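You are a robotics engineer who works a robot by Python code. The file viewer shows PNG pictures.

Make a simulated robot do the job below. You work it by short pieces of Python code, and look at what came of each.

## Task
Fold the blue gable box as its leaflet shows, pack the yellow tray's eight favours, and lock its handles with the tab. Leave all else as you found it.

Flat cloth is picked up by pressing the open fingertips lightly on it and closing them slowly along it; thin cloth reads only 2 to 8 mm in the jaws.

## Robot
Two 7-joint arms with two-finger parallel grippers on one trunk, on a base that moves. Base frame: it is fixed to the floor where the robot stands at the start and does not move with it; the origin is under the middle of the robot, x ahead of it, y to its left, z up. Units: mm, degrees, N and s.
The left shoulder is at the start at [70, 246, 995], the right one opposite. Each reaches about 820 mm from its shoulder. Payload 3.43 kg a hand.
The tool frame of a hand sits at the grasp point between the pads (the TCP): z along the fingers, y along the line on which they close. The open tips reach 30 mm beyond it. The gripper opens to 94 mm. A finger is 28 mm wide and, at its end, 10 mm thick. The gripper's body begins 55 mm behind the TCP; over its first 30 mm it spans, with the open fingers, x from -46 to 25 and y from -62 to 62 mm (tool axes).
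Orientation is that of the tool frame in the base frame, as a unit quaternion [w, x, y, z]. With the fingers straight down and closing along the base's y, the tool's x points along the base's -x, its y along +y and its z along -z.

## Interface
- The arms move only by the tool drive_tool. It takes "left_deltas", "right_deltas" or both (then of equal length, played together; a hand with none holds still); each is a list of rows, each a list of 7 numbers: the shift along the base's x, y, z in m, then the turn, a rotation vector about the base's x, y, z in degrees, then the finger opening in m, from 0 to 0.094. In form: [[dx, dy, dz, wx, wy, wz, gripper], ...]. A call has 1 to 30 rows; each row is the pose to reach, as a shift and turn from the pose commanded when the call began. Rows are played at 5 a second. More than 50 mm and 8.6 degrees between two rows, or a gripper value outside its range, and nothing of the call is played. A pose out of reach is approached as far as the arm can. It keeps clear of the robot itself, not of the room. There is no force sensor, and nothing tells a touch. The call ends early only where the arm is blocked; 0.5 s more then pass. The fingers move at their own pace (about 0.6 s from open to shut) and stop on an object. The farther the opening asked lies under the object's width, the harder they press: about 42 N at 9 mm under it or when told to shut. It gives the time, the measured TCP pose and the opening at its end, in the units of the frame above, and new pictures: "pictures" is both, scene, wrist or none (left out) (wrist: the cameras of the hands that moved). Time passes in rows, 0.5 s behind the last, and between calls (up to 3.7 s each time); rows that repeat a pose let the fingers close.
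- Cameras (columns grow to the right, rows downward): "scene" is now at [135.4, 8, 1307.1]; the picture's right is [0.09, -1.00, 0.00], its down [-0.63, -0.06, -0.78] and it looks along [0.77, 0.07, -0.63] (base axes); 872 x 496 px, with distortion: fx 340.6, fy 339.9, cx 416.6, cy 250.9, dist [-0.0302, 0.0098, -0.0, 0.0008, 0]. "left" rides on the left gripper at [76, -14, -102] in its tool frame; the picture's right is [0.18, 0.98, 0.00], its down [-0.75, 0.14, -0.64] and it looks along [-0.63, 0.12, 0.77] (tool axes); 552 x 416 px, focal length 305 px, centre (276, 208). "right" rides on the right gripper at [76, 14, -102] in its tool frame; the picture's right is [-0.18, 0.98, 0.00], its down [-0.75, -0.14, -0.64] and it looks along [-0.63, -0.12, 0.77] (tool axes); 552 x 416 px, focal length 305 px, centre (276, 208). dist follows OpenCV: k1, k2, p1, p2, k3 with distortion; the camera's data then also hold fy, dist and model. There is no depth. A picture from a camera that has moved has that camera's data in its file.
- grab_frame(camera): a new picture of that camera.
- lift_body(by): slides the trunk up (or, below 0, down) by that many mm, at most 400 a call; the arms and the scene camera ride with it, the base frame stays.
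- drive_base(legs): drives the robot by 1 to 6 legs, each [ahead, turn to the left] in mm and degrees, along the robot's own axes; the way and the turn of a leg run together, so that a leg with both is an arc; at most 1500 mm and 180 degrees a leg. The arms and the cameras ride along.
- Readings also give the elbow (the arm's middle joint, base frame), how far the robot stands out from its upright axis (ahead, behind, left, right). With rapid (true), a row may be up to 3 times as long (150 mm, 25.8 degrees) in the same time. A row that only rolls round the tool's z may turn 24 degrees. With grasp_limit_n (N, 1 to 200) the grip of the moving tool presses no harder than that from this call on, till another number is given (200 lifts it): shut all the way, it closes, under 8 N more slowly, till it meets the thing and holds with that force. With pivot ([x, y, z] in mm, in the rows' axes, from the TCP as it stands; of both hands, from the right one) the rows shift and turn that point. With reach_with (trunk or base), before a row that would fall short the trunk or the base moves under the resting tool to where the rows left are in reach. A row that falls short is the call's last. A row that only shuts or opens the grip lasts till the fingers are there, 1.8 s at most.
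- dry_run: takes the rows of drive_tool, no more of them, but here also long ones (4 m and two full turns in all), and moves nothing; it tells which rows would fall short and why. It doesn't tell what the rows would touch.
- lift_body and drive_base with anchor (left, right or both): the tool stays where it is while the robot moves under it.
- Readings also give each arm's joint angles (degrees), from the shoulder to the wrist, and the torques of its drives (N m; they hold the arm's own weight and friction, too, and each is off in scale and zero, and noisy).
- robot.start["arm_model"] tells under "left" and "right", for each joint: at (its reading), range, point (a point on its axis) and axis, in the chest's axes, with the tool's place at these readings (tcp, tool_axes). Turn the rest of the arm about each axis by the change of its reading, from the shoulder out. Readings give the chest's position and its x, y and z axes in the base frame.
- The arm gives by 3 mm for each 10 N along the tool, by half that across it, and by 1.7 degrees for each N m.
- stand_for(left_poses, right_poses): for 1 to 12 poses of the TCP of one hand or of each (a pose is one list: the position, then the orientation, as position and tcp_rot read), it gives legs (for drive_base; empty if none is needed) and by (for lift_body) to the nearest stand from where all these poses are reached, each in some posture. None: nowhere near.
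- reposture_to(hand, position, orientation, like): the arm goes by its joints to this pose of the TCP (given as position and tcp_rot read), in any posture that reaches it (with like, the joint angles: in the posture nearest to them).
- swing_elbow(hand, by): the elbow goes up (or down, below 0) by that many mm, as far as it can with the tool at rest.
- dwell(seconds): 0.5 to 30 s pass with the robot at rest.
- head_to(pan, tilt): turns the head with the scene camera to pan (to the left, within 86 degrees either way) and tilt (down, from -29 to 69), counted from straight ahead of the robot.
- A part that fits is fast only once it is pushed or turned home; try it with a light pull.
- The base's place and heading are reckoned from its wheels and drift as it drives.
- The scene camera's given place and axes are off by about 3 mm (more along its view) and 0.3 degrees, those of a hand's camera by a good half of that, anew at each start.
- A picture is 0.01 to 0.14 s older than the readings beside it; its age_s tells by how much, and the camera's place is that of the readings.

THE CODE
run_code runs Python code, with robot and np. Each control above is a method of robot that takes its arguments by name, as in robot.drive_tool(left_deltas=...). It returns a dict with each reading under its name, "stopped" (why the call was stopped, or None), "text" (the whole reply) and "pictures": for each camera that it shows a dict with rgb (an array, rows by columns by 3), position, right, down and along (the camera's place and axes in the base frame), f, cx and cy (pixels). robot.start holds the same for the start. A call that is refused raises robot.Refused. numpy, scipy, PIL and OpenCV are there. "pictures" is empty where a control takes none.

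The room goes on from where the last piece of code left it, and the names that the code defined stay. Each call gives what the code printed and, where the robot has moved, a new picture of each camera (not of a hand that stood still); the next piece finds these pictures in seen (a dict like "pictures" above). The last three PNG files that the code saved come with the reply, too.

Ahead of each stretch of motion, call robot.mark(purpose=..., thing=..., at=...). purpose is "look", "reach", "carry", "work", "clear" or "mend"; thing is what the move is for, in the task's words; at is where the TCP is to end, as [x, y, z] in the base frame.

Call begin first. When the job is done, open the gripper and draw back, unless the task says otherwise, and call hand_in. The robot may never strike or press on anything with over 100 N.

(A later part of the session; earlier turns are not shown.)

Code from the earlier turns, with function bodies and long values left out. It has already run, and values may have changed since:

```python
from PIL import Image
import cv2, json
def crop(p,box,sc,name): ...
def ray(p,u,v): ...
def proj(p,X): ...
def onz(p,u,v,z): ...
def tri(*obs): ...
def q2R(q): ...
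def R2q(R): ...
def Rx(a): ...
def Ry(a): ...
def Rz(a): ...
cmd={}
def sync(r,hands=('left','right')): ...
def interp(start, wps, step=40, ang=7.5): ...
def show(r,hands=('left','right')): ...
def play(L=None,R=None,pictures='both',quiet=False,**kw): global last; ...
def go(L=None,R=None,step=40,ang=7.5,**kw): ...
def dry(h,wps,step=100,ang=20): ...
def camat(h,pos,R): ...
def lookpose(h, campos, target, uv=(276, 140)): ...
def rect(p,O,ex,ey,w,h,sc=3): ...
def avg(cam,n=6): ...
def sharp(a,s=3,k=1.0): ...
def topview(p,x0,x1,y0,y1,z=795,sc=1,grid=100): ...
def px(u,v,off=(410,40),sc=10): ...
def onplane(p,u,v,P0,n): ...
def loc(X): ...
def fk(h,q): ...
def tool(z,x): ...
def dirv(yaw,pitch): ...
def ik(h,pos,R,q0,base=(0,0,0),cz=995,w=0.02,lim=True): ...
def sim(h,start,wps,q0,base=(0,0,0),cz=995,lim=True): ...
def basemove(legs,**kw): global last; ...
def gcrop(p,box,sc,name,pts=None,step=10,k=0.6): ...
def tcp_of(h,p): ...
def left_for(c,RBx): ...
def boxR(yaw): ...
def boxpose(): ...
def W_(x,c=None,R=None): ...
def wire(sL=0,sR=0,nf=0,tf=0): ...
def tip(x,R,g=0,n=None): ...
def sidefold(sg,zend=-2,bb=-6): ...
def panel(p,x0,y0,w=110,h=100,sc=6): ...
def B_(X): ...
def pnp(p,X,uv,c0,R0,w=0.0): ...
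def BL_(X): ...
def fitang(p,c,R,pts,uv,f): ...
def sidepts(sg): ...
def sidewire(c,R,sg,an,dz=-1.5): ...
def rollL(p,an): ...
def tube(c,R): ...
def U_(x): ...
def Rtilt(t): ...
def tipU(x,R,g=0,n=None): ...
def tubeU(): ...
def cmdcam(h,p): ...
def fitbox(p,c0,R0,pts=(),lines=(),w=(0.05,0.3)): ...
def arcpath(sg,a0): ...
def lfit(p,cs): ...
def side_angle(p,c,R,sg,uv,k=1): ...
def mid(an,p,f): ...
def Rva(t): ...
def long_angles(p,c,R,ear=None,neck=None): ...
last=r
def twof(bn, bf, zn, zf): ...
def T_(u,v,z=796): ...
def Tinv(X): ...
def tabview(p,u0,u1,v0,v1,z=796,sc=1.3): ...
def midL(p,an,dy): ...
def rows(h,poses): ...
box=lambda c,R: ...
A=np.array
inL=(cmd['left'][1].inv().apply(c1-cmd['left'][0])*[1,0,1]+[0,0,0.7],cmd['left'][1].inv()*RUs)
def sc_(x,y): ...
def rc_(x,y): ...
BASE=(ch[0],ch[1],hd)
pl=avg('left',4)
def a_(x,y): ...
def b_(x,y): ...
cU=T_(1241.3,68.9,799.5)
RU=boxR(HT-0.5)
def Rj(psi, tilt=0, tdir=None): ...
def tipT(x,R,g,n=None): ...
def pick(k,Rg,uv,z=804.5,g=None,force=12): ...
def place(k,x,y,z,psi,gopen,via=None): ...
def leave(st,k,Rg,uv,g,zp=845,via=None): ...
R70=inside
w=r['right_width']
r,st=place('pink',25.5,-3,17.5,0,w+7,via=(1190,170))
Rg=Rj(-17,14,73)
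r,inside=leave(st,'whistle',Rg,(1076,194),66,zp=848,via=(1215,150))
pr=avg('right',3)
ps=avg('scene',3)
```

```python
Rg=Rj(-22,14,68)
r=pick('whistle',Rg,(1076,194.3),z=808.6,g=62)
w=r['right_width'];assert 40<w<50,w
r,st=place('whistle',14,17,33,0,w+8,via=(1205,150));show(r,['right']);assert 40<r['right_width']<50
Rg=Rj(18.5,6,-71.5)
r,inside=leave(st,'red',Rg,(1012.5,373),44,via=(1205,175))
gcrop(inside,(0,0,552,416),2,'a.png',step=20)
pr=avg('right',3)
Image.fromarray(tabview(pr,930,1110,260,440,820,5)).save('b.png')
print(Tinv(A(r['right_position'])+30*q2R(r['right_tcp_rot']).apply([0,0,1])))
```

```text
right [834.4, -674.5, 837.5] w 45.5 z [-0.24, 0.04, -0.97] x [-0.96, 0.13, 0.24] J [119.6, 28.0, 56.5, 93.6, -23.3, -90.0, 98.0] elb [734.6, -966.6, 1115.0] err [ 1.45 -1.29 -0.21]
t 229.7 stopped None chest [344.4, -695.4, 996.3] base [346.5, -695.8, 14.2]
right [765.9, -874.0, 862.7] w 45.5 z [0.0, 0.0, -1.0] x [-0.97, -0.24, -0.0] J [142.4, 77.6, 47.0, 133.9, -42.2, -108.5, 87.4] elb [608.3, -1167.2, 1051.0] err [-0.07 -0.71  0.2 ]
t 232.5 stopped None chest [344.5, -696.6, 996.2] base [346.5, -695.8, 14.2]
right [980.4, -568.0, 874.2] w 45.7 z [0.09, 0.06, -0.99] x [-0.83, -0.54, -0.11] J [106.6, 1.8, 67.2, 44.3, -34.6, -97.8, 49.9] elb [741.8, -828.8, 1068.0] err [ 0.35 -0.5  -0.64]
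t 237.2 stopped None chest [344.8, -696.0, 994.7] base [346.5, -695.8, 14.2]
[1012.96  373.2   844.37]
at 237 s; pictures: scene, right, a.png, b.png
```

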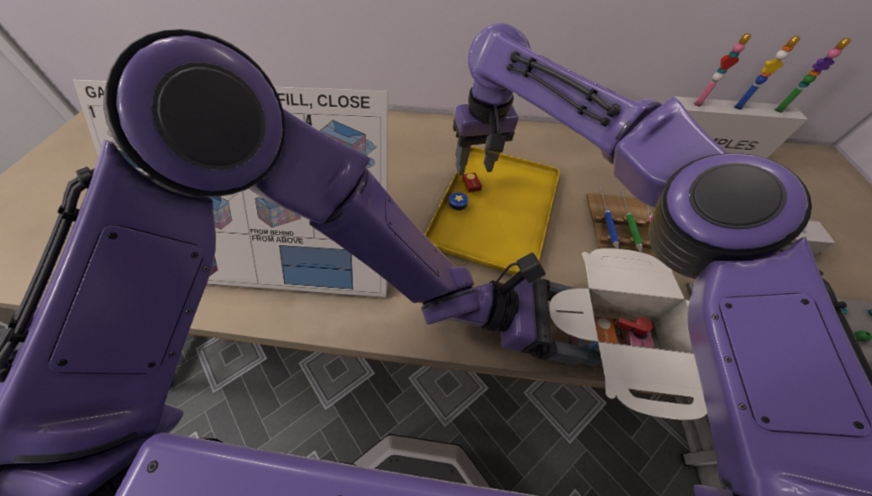

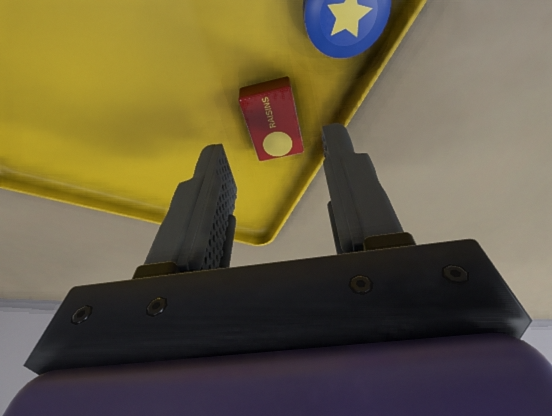

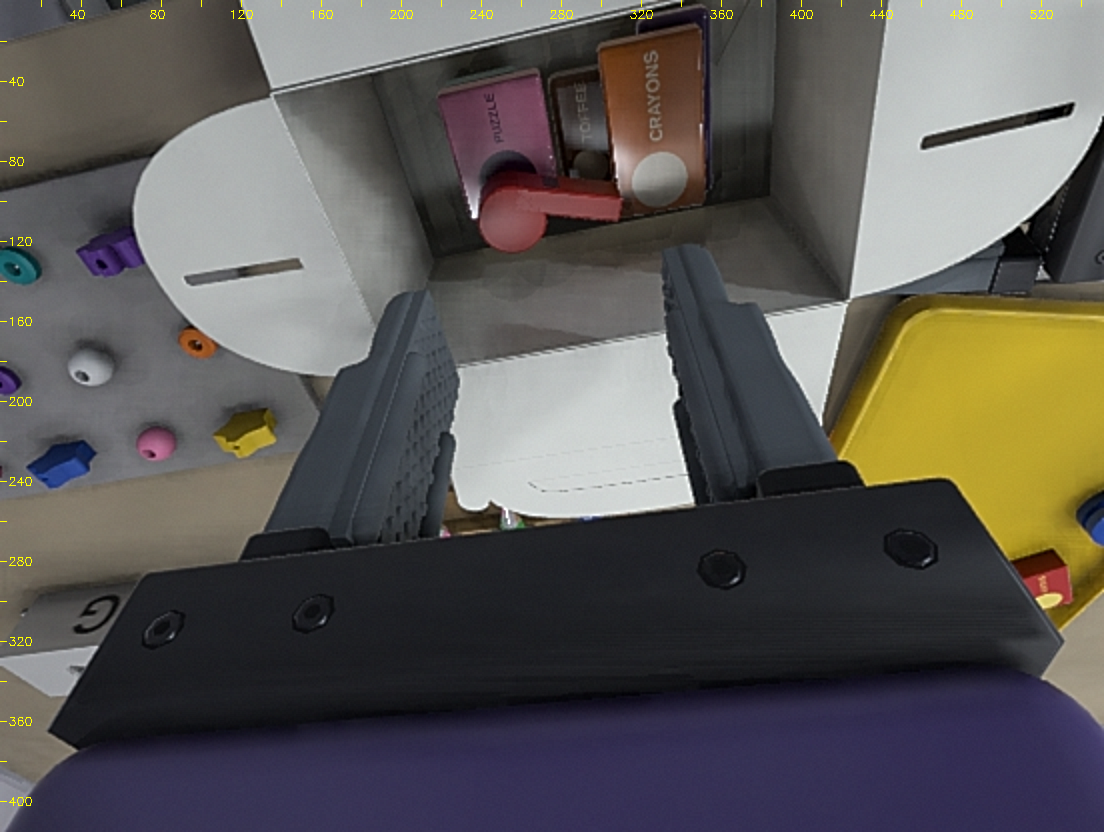

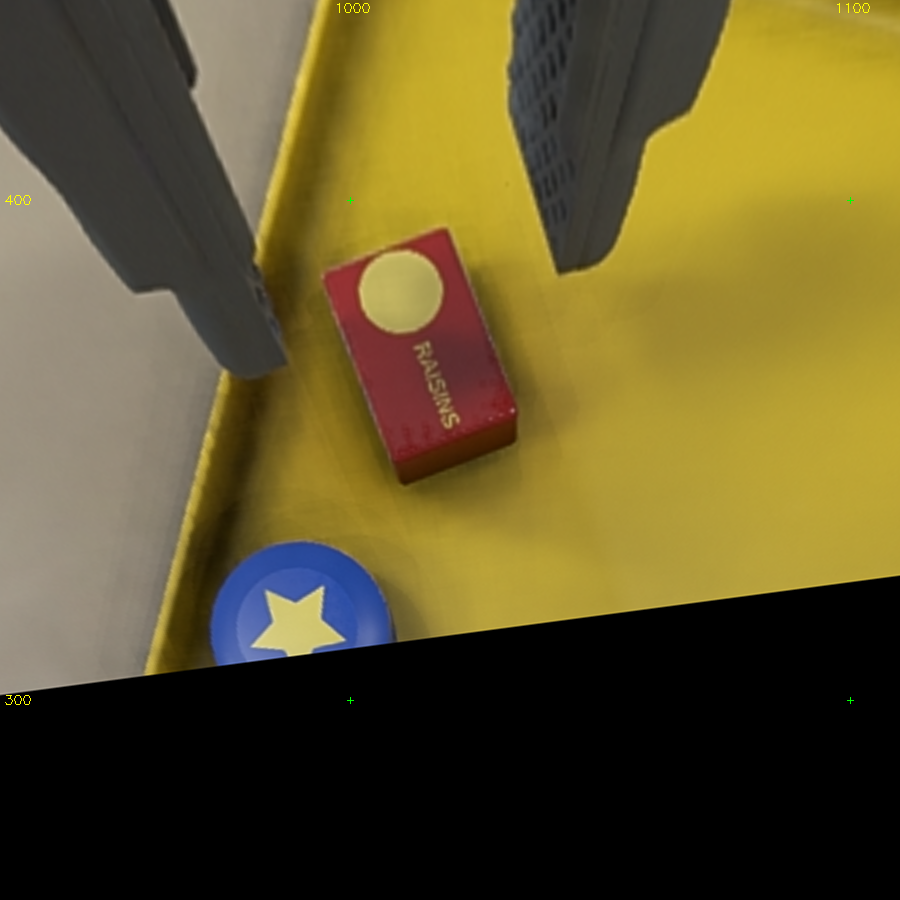

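```python
Rg=Rj(20,6,-70)
r=pick('red',Rg,(1016,368.5),z=807.5,g=36)
w=r['right_width'];assert 22<w<31,w
r,st=place('red',-28,-9,31,0,w+7,via=(1190,160));show(r,['right']);assert 22<r['right_width']<31
Rg=Rj(65)
r,inside=leave(st,'blue',Rg,(991,315),52,via=(1185,165))
gcrop(inside,(0,0,552,416),2,'a.png',step=20)
pr=avg('right',3)
Image.fromarray(tabview(pr,910,1090,230,410,820,5)).save('b.png')
print(Tinv(A(r['right_position'])+30*q2R(r['right_tcp_rot']).apply([0,0,1])))
```

```text
right [977.4, -573.5, 836.7] w 27.5 z [0.09, 0.06, -0.99] x [-0.82, -0.56, -0.11] J [104.0, 4.5, 67.0, 49.5, -39.4, -92.6, 48.5] elb [746.2, -843.3, 1056.2] err [ 0.78 -1.41 -0.64]
t 238.8 stopped None chest [344.8, -696.0, 994.3] base [346.5, -695.8, 14.2]
right [730.3, -837.3, 859.5] w 27.5 z [-0.0, 0.01, -1.0] x [-0.97, -0.24, 0.0] J [140.9, 71.7, 49.4, 139.3, -42.0, -102.1, 93.6] elb [622.7, -1154.8, 1069.8] err [-0.22  1.59 -1.  ]
t 242.3 stopped None chest [343.5, -695.2, 996.4] base [346.5, -695.8, 14.2]
right [921.8, -560.1, 876.7] w 52.2 z [-0.0, -0.0, -1.0] x [-0.18, -0.98, 0.0] J [106.1, 5.5, 75.2, 56.7, -35.1, -107.2, 17.8] elb [746.9, -848.0, 1067.8] err [ 0.67 -0.5   1.7 ]
t 247.5 stopped None chest [343.2, -696.1, 993.4] base [346.5, -695.8, 14.2]
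[991.65 315.39 846.7 ]
at 247 s; pictures: scene, right, a.png, b.png
```

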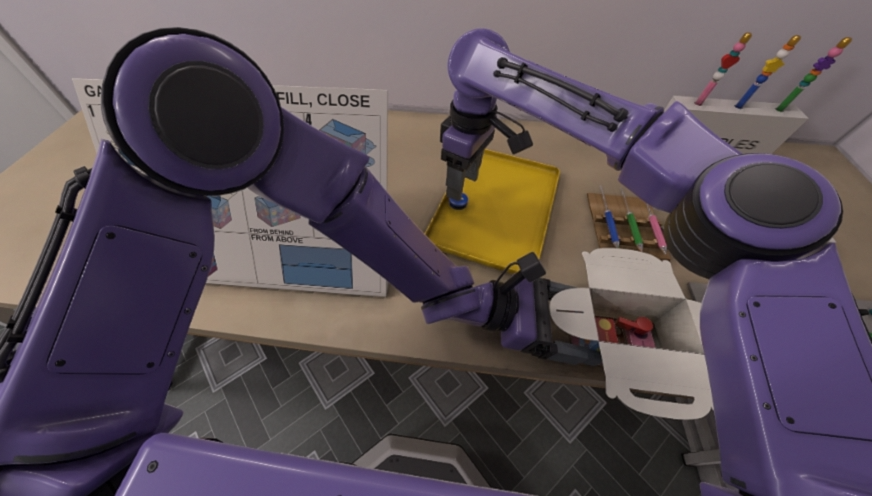

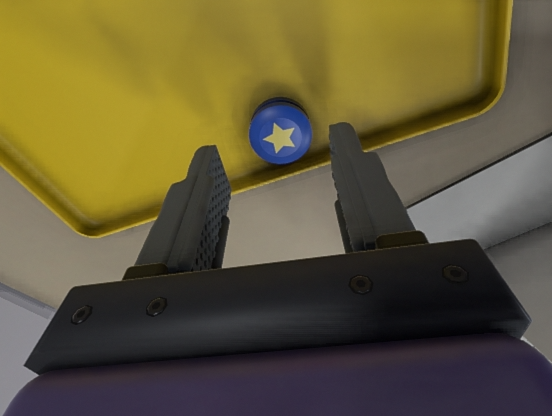

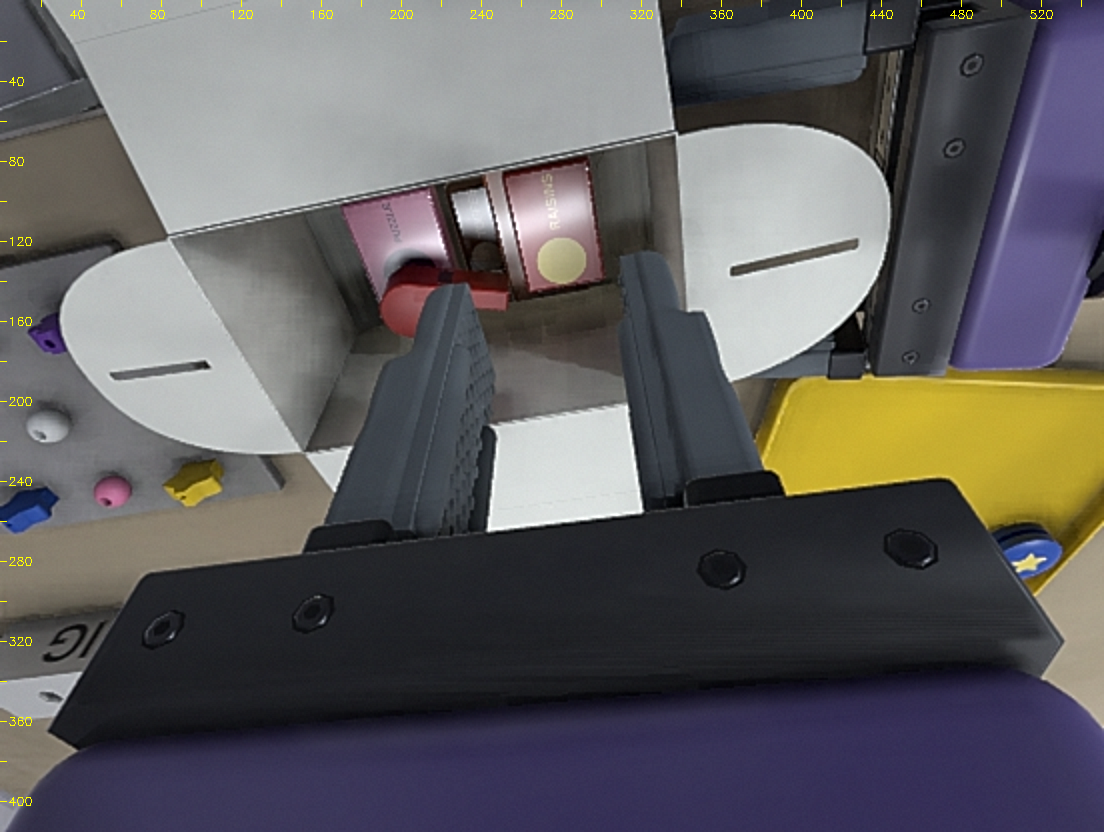

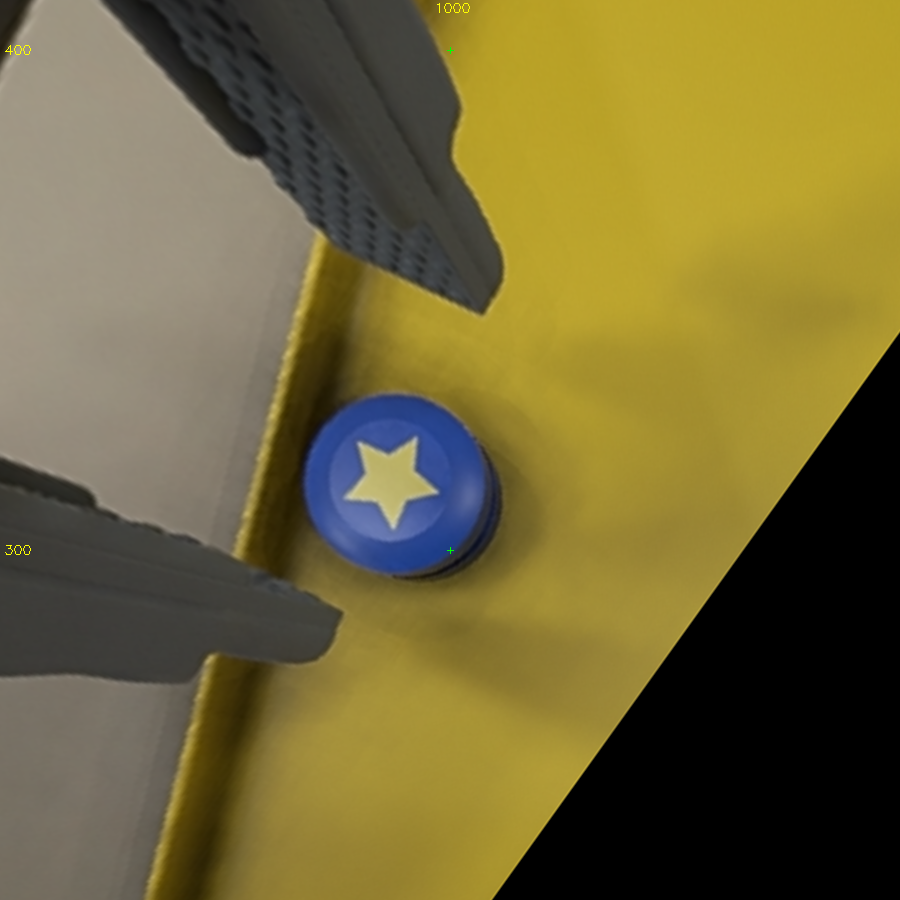

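```python
r=pick('blue',Rg,(989.5,313.5),z=805.5,g=50)
w=r['right_width'];assert 30<w<41,w
r,st=place('blue',21.5,-14.5,29.5,0,w+7,via=(1185,160));show(r,['right']);assert 30<r['right_width']<41
x,y,z,Rb,go_=st
p=tipU([x,y,z],Rb,go_)
robot.mark(purpose='clear',thing='packed favours',at=list(map(float,tipU([x-8,y+12,102],Rb)[0])))
r=play(R=[p]+interp(p,[tipU([x,y,z+18],Rb,go_),tipU([x-2,y+4,80],Rb,go_),tipU([x-10,y+14,104],Rb,go_+6)],44))
pr=avg('right',4);ps=avg('scene',4);R71=pr
gcrop(pr,(0,0,552,416),2,'a.png',step=20)
gcrop(ps,(400,120,780,440),3,'b.png')
```

```text
right [918.5, -557.9, 838.0] w 34.8 z [0.0, -0.0, -1.0] x [-0.18, -0.98, 0.0] J [103.5, 5.6, 72.9, 58.6, -38.9, -101.4, 16.3] elb [750.4, -844.4, 1055.5] err [-0.8   0.62  2.5 ]
t 249.6 stopped None chest [343.1, -696.2, 993.4] base [346.5, -695.8, 14.2]
right [736.2, -887.3, 859.6] w 34.7 z [-0.0, -0.0, -1.0] x [-0.97, -0.24, 0.0] J [143.7, 85.8, 48.1, 140.3, -39.7, -116.4, 92.9] elb [586.2, -1185.1, 1016.0] err [-1.04  0.93  0.6 ]
t 253.0 stopped None chest [343.2, -696.2, 993.5] base [346.5, -695.8, 14.2]
right [744.8, -874.7, 936.7] w 47.5 z [-0.0, -0.0, -1.0] x [-0.97, -0.24, 0.0] J [151.3, 76.6, 53.1, 132.9, -22.7, -122.3, 96.4] elb [597.2, -1169.6, 1063.0] err [-3.59  0.43  3.2 ]
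t 254.8 stopped None chest [343.2, -696.2, 993.5] base [346.5, -695.8, 14.2]
at 255 s; pictures: scene, right, a.png, b.png
```

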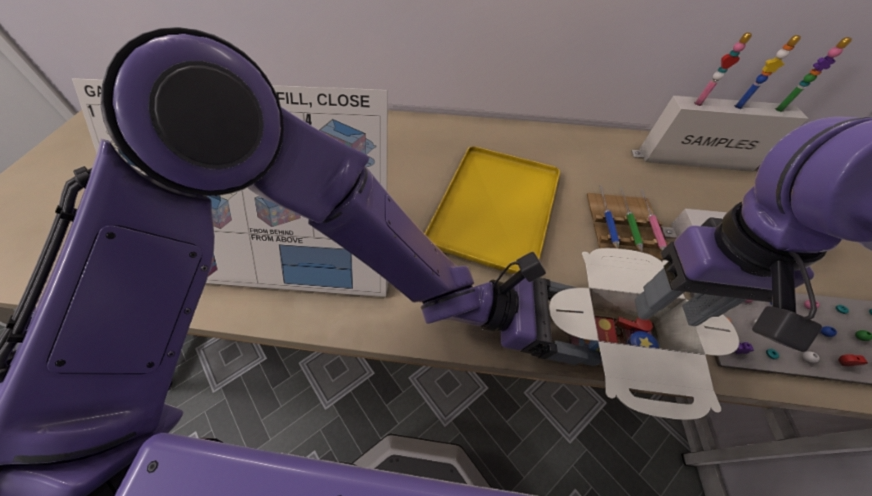

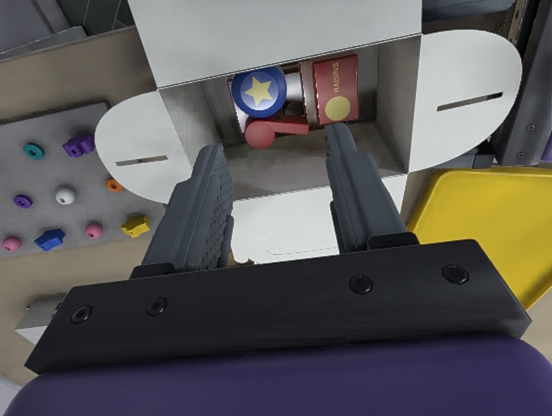

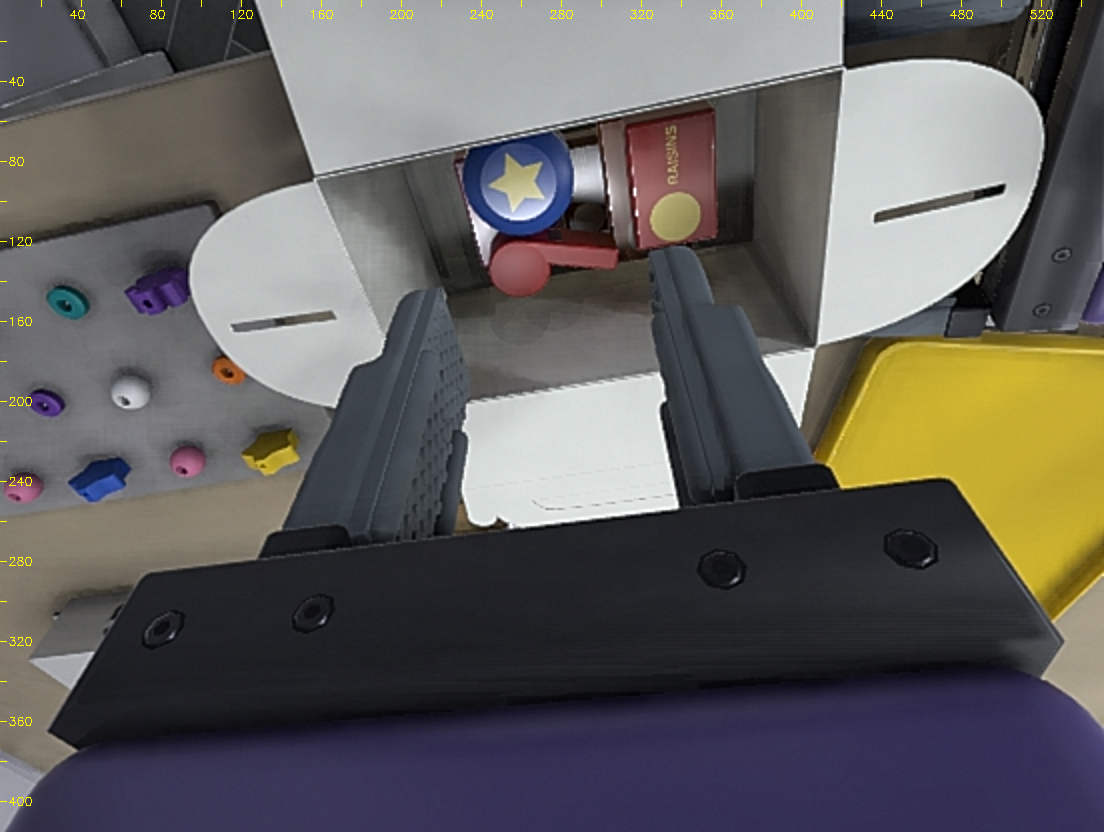

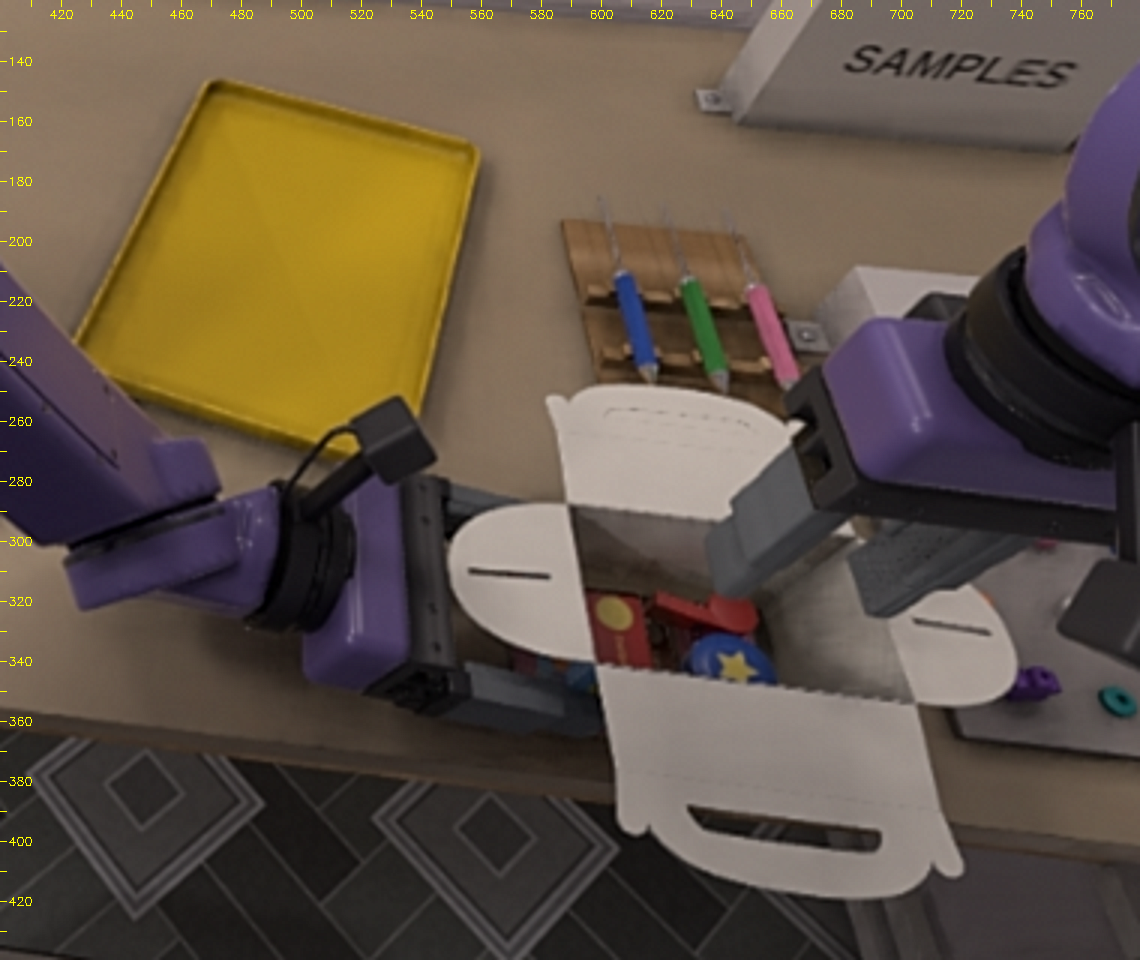

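```python
def boxview(p,c,R,z=80,x0=-130,x1=130,y0=-130,y1=130,sc=4.2,g=20):
    im=rect(p,c+R.apply([x0,y1,z]),R.apply([1,0,0]),R.apply([0,-1,0]),x1-x0,y1-y0,sc).copy()
    for x in range(int(np.ceil(x0/g))*g,x1+1,g):
        cv2.putText(im,str(x),(int((x-x0)*sc)-12,12),0,0.4,(255,255,0),1)
        for y in range(int(np.ceil(y0/g))*g,y1+1,g): cv2.drawMarker(im,(int((x-x0)*sc),int((y1-y)*sc)),(0,200,0),0,5,1)
    for y in range(int(np.ceil(y0/g))*g,y1+1,g): cv2.putText(im,str(y),(2,int((y1-y)*sc)+4),0,0.4,(255,255,0),1)
    return im
Image.fromarray(boxview(R71,cU+[0,0,1],RU)).save('a.png')
Image.fromarray(boxview(R70,cU+[0,0,1],RU)).save('b.png')
gcrop(R70,(20,30,180,250),5,'c.png')
```

```text
at 255 s; pictures: a.png, b.png, c.png
```

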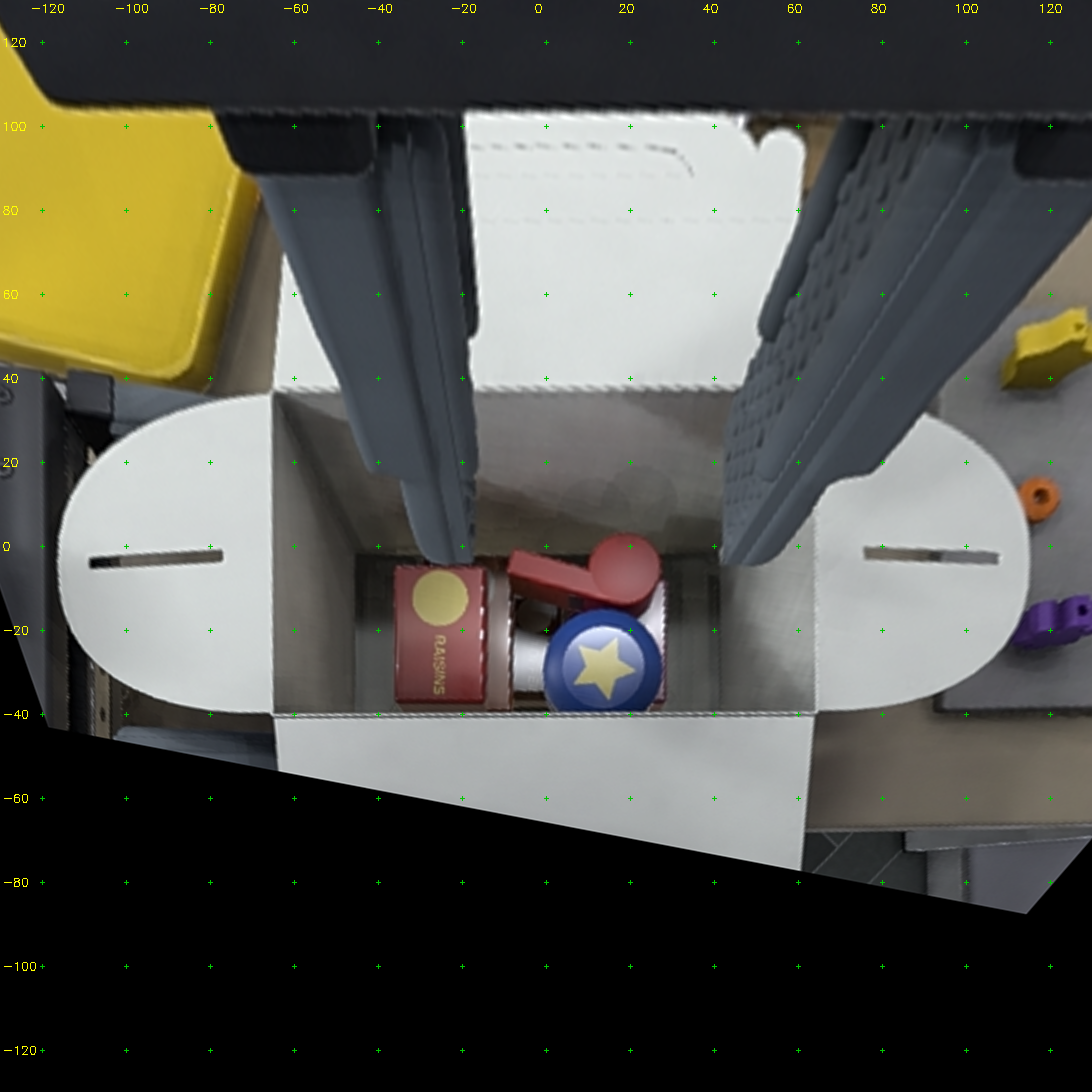

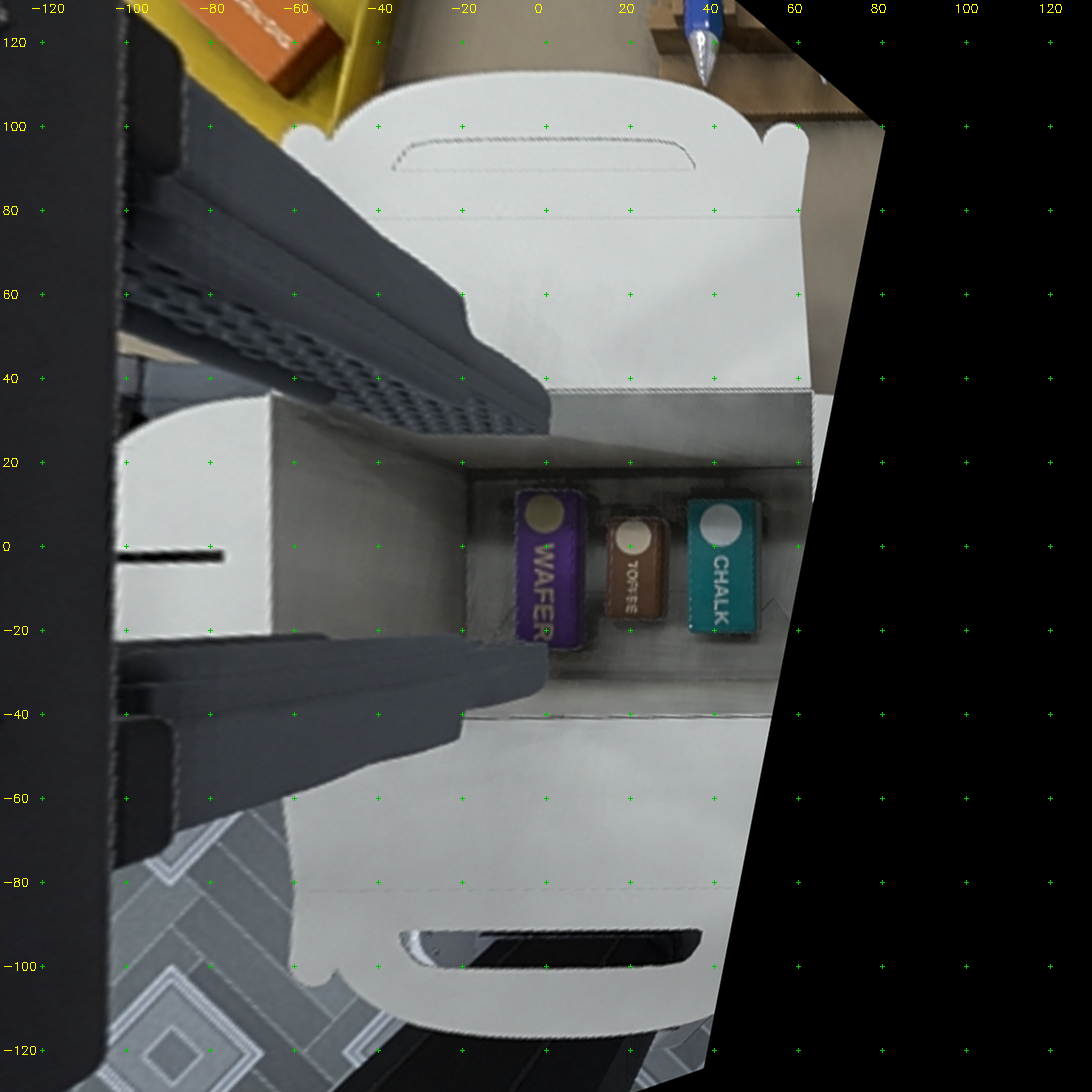

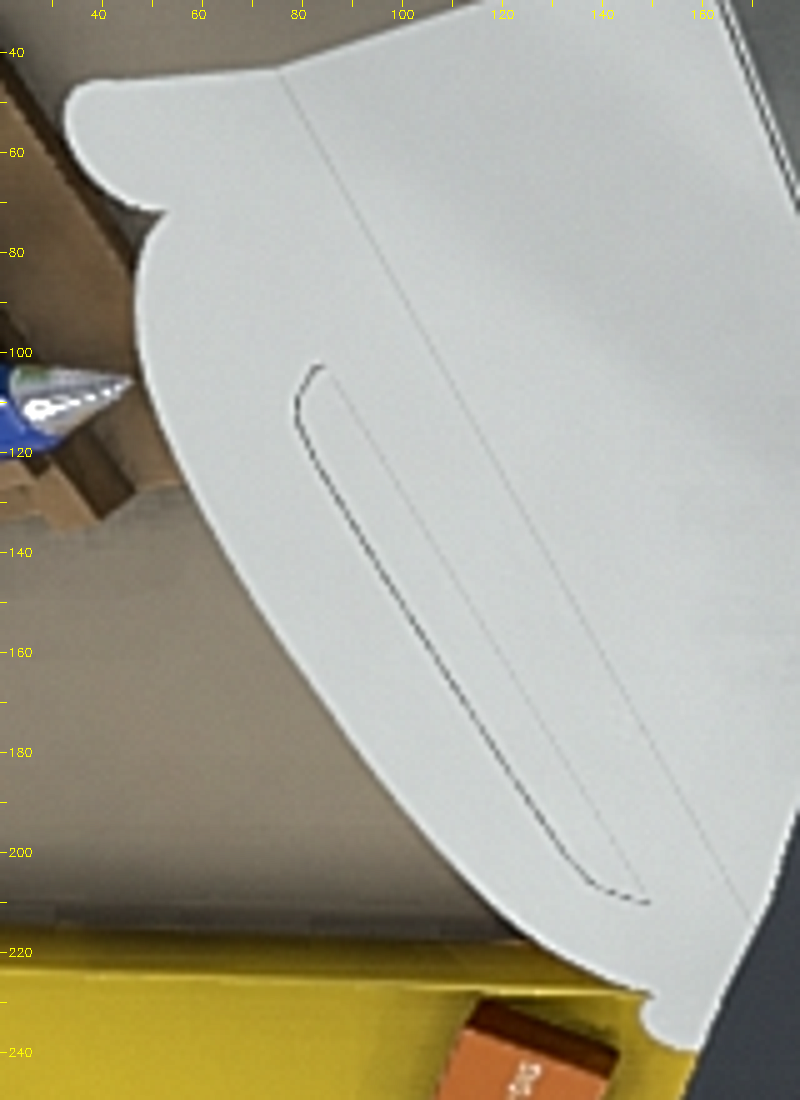

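```python
cU=U_([-0.5,-1.3,0.5])
def Rb_(psi,tilt=0,tdir=0): return Rj(psi-0.5,tilt,tdir-0.5)
def corner(C,t,g,y=0,n=None,side=1):
    # pose that puts the fingertip's +x corner (side=1) or -x corner (side=-1) at C=(x,z) in the box frame; top leans to +x by t
    tr=np.radians(t);T=A([C[0]-side*13.5*np.cos(tr),y,C[1]+side*13.5*np.sin(tr)])
    return tipU(T,Rb_(90,t),g,n)
t=30;r0=21.5;dp=6.5
def earP(al):
    a=np.radians(al);P=A([-64.5-r0*np.cos(a),80+r0*np.sin(a)]);return P-dp*A([np.sin(np.radians(t)),np.cos(np.radians(t))])
print(earP(-5),earP(150))
Wa=[tipU([-50,0,112],Rb_(55,15),70),corner(earP(-5)+[4,20],t,84),corner(earP(-5),t,84,n=2)]
Wb=[corner(earP(a),t,0) for a in range(10,151,20)]
dry('right',Wa+Wb,40,8)
sim('right',cmd['right'],Wa+Wb[-1:],last['right_joint angles'],BASE)
```

```text
[-89.17  72.5 ] [-49.13  85.12]
every row is in reach
[ 141.   77.   63.  133.  -25. -105.   35.] err 0.0 elb [  608. -1169.  1057.] wr [ 746. -870. 1125.]
[133.  81.  65. 136. -30. -87. -11.] err 0.0 elb [  604. -1175.  1036.] wr [ 748. -876. 1090.]
[131.  81.  64. 137. -34. -84. -12.] err 0.0 elb [  605. -1175.  1032.] wr [ 747. -873. 1070.]
[132.  88.  65. 135. -29. -94. -13.] err 0.0 elb [  580. -1188.  1011.] wr [ 757. -911. 1082.]
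at 255 s; pictures: scene
```

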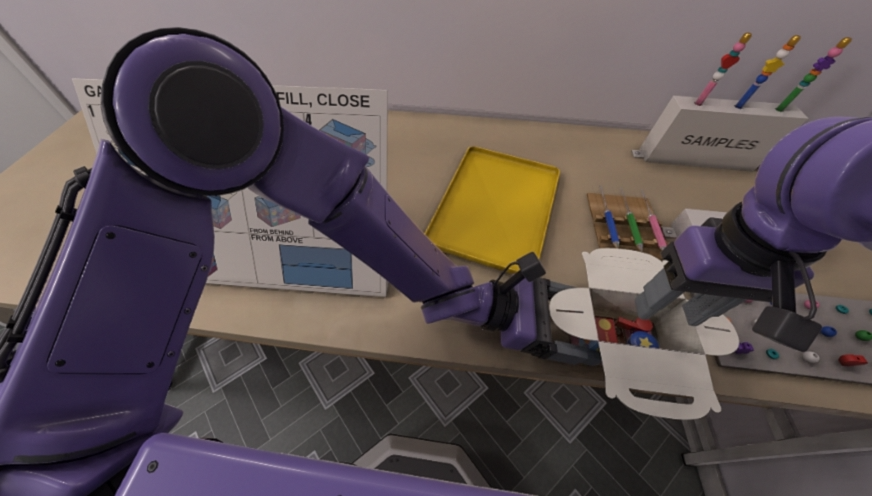

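```python
robot.mark(purpose='reach',thing='blue gable box (left ear)',at=list(map(float,Wa[-1][0])))
r=go(R=Wa,step=30,ang=8)
def look(n=3,sbox=(500,200,760,420)):
    global ps,pl,pr
    ps=avg('scene',n);pl=avg('left',n);pr=avg('right',n)
    gcrop(ps,sbox,4,'a.png');gcrop(pl,(0,0,552,416),2,'b.png',step=20);gcrop(pr,(0,0,552,416),2,'c.png',step=20)
    R=q2R(last['right_tcp_rot']);print('right tip in box',np.round(RU.inv().apply(A(last['right_position'])+30*R.apply([0,0,1])-cU),1),'cmd',np.round(RU.inv().apply(cmd['right'][0]+30*cmd['right'][1].apply([0,0,1])-cU),1))
    print('TQ R',last['right_joint torques'],'L',last['left_joint torques'],'wL',last['left_width'])
look()
```

```text
right [724.0, -779.7, 905.2] w 83.6 z [-0.13, 0.48, -0.87] x [0.2, -0.84, -0.5] J [132.7, 80.4, 62.1, 136.5, -33.0, -84.0, -12.5] elb [606.4, -1174.2, 1034.7] err [ 0.23  0.71 -0.03]
t 258.3 stopped None chest [343.2, -696.2, 993.5] base [346.5, -695.8, 14.2]
right tip in box [-101.5    0.2   79.2] cmd [-100.9    0.    79.2]
TQ R [9.77, -2.84, 5.49, -2.03, 0.19, 0.44, 0.1] L [9.26, 4.9, 1.03, -1.61, 0.21, 0.21, 0.03] wL 77.5
at 258 s; pictures: scene, right, a.png, b.png, c.png
```

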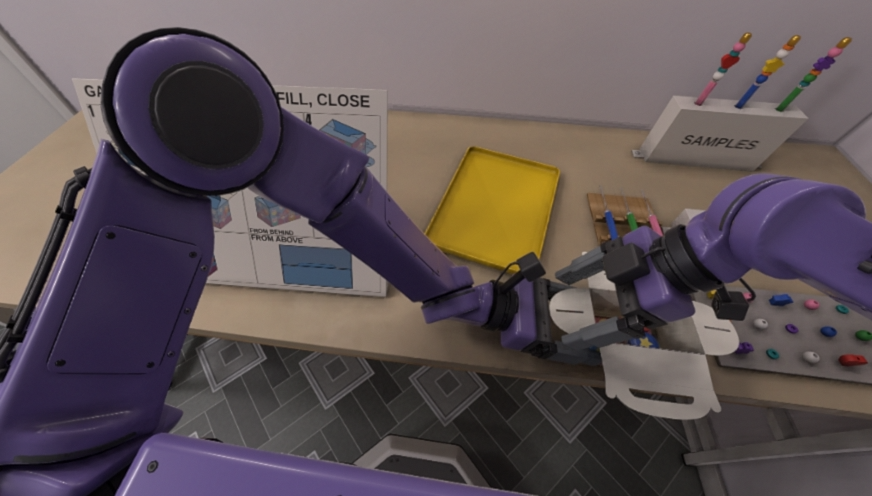

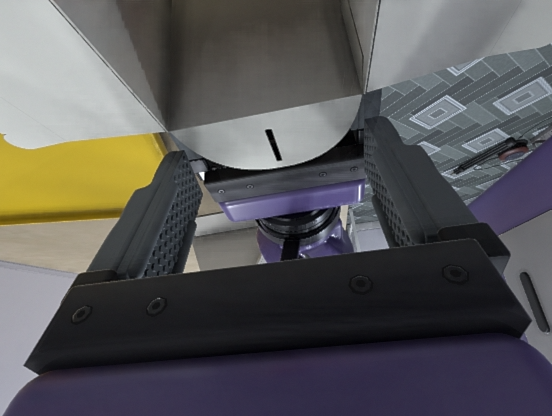

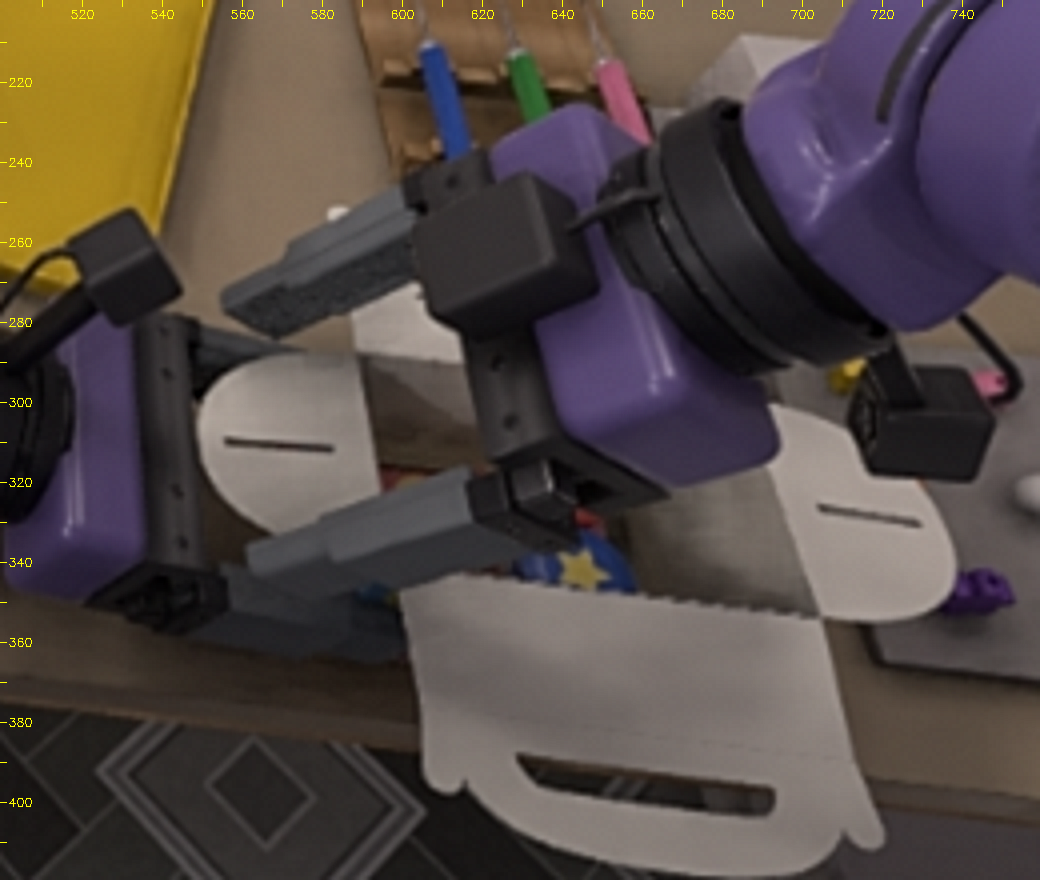

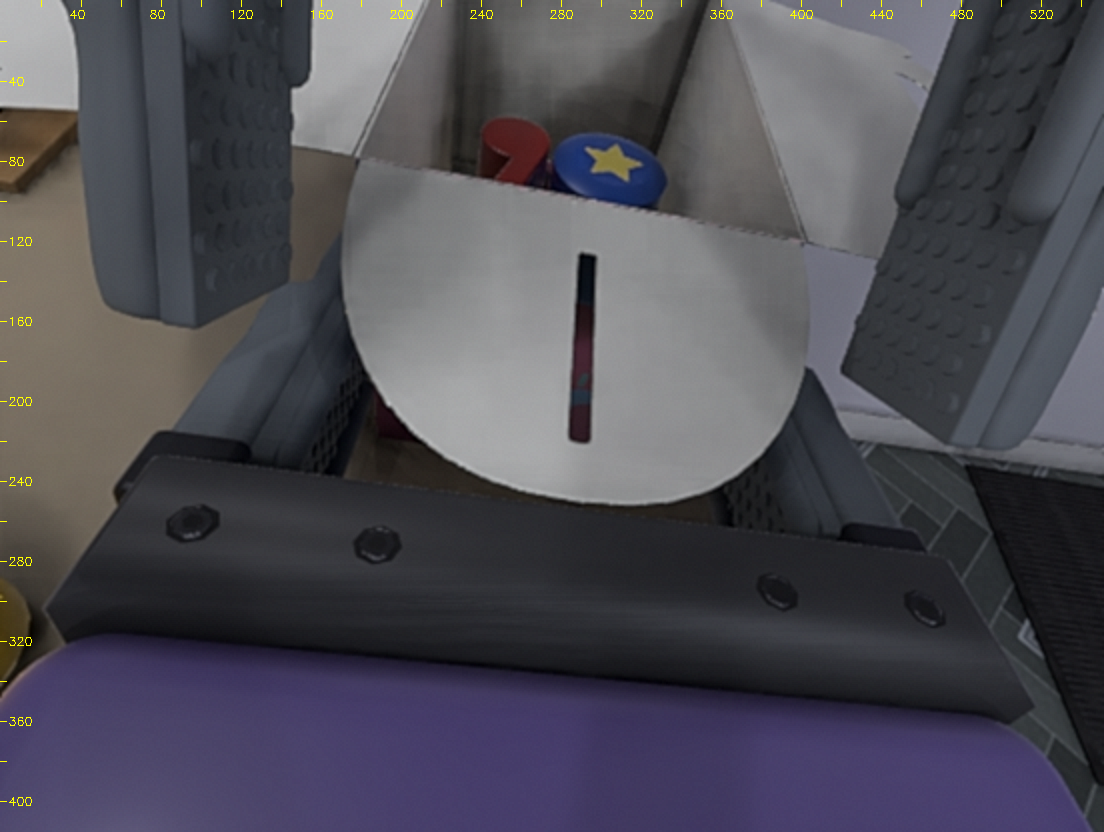

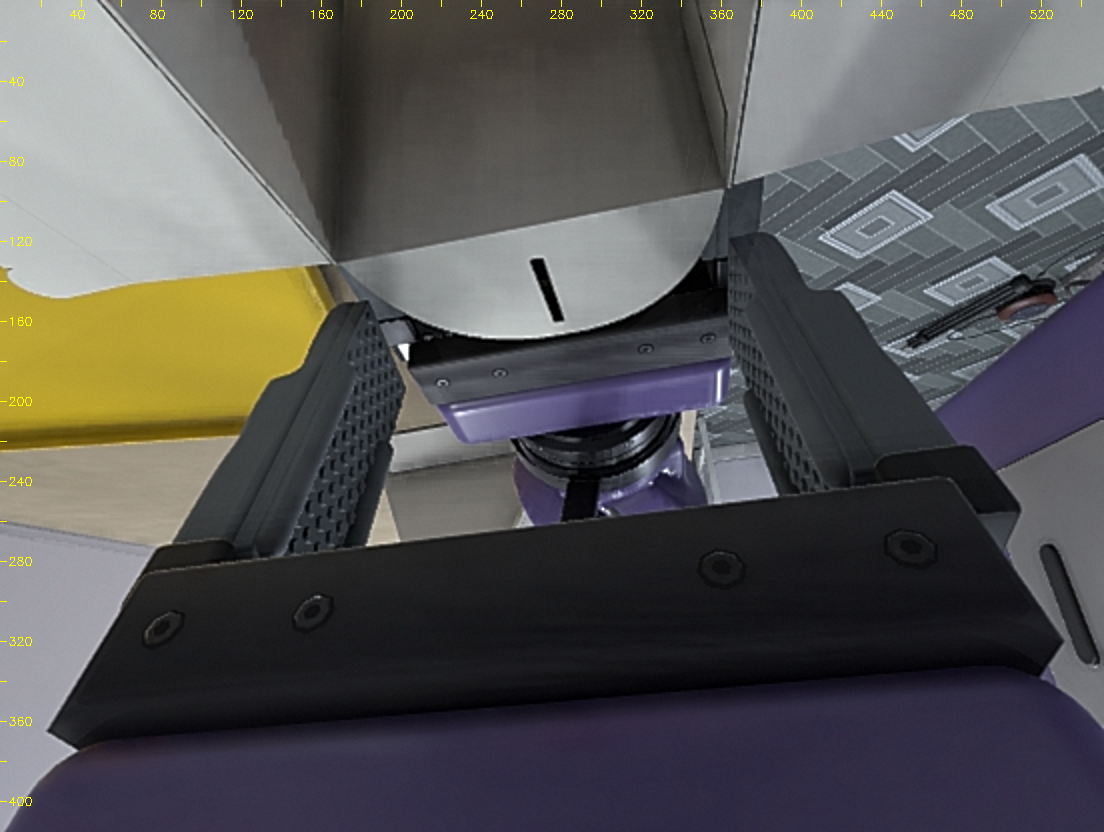

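```python
plc=cmdcam('left',pl)
pts=[(A([-65,40,0.]),A([188.6,217.4])),(A([-64.3,38.7,80]),A([179.4,77.5])),(A([-64.3,-38.7,80]),A([399.2,119.0]))]
lines=[(A([-65,38.7,80.]),A([0,38.7,80.]),A([214,1.])),(A([-65,-38.7,80.]),A([0,-38.7,80.]),A([361.3,1.])),
 (A([63.7,38.7,0.]),A([63.7,38.7,80.]),A([228.5,2.])),(A([63.7,-38.7,0.]),A([63.7,-38.7,80.]),A([355,2.]))]
cL,RL=fitbox(plc,cmd['left'][0]+cmd['left'][1].apply(inL[0]),cmd['left'][1]*inL[1],pts,lines)
def Lbox(p,uv,axis,val):
    o,d=ray(p,*uv);o=RL.inv().apply(o-cL);d=RL.inv().apply(d);return o+d*(val-o[axis])/d[axis]
for uv,y in(((144,140),41.8),((96,162.5),41.8),((420,184),-41.8),((474,221),-41.8)): print(np.round(Lbox(plc,uv,1,y),1))
print('ear slot',Lbox(plc,(293,126),1,0),Lbox(plc,(289,220),1,0))
print(Lbox(plc,(293,126),2,79.5),Lbox(plc,(289,220),2,77))
```

```text
shift [-0.47  1.66  0.2 ] turn [-0.3   0.19 -0.23] res [-0.66 -0.22 -0.03  0.46  0.41 -0.22  0.06  0.1  -1.23  0.94]
[-93.1  41.8  77.3]
[-116.1   41.8   91.2]
[-91.5 -41.8  76.1]
[-114.7  -41.8   89.1]
ear slot [-78.04   0.    79.29] [-112.83    0.     76.56]
[-78.32   0.04  79.5 ] [-113.15    0.09   77.  ]
at 258 s; pictures: none, as the robot has not moved
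```

```python
prc=cmdcam('right',pr)
gcrop(prc,(30,0,420,215),3.4,'a.png',pts=[cU+RU.apply([[-63.8,38.7,80],[0,38.7,80]]),cU+RU.apply([[-63.8,-38.7,80],[0,-38.7,80]]),cU+RU.apply([[-63.8,-38.7,80],[-63.8,38.7,80]]),cU+RU.apply([[-63.8,-38.7,80],[-63.8,-38.7,0]]),cU+RU.apply([[-63.8,38.7,80],[-63.8,38.7,0]])]+[cmd['right'][0]+cmd['right'][1].apply([[13.5,s*41.8,0],[13.5,s*41.8,30],[-13.5,s*41.8,30],[-13.5,s*41.8,0]]) for s in(-1,1)])
gcrop(prc,(30,0,420,215),3.4,'b.png')
```

```text
at 258 s; pictures: a.png, b.png
```

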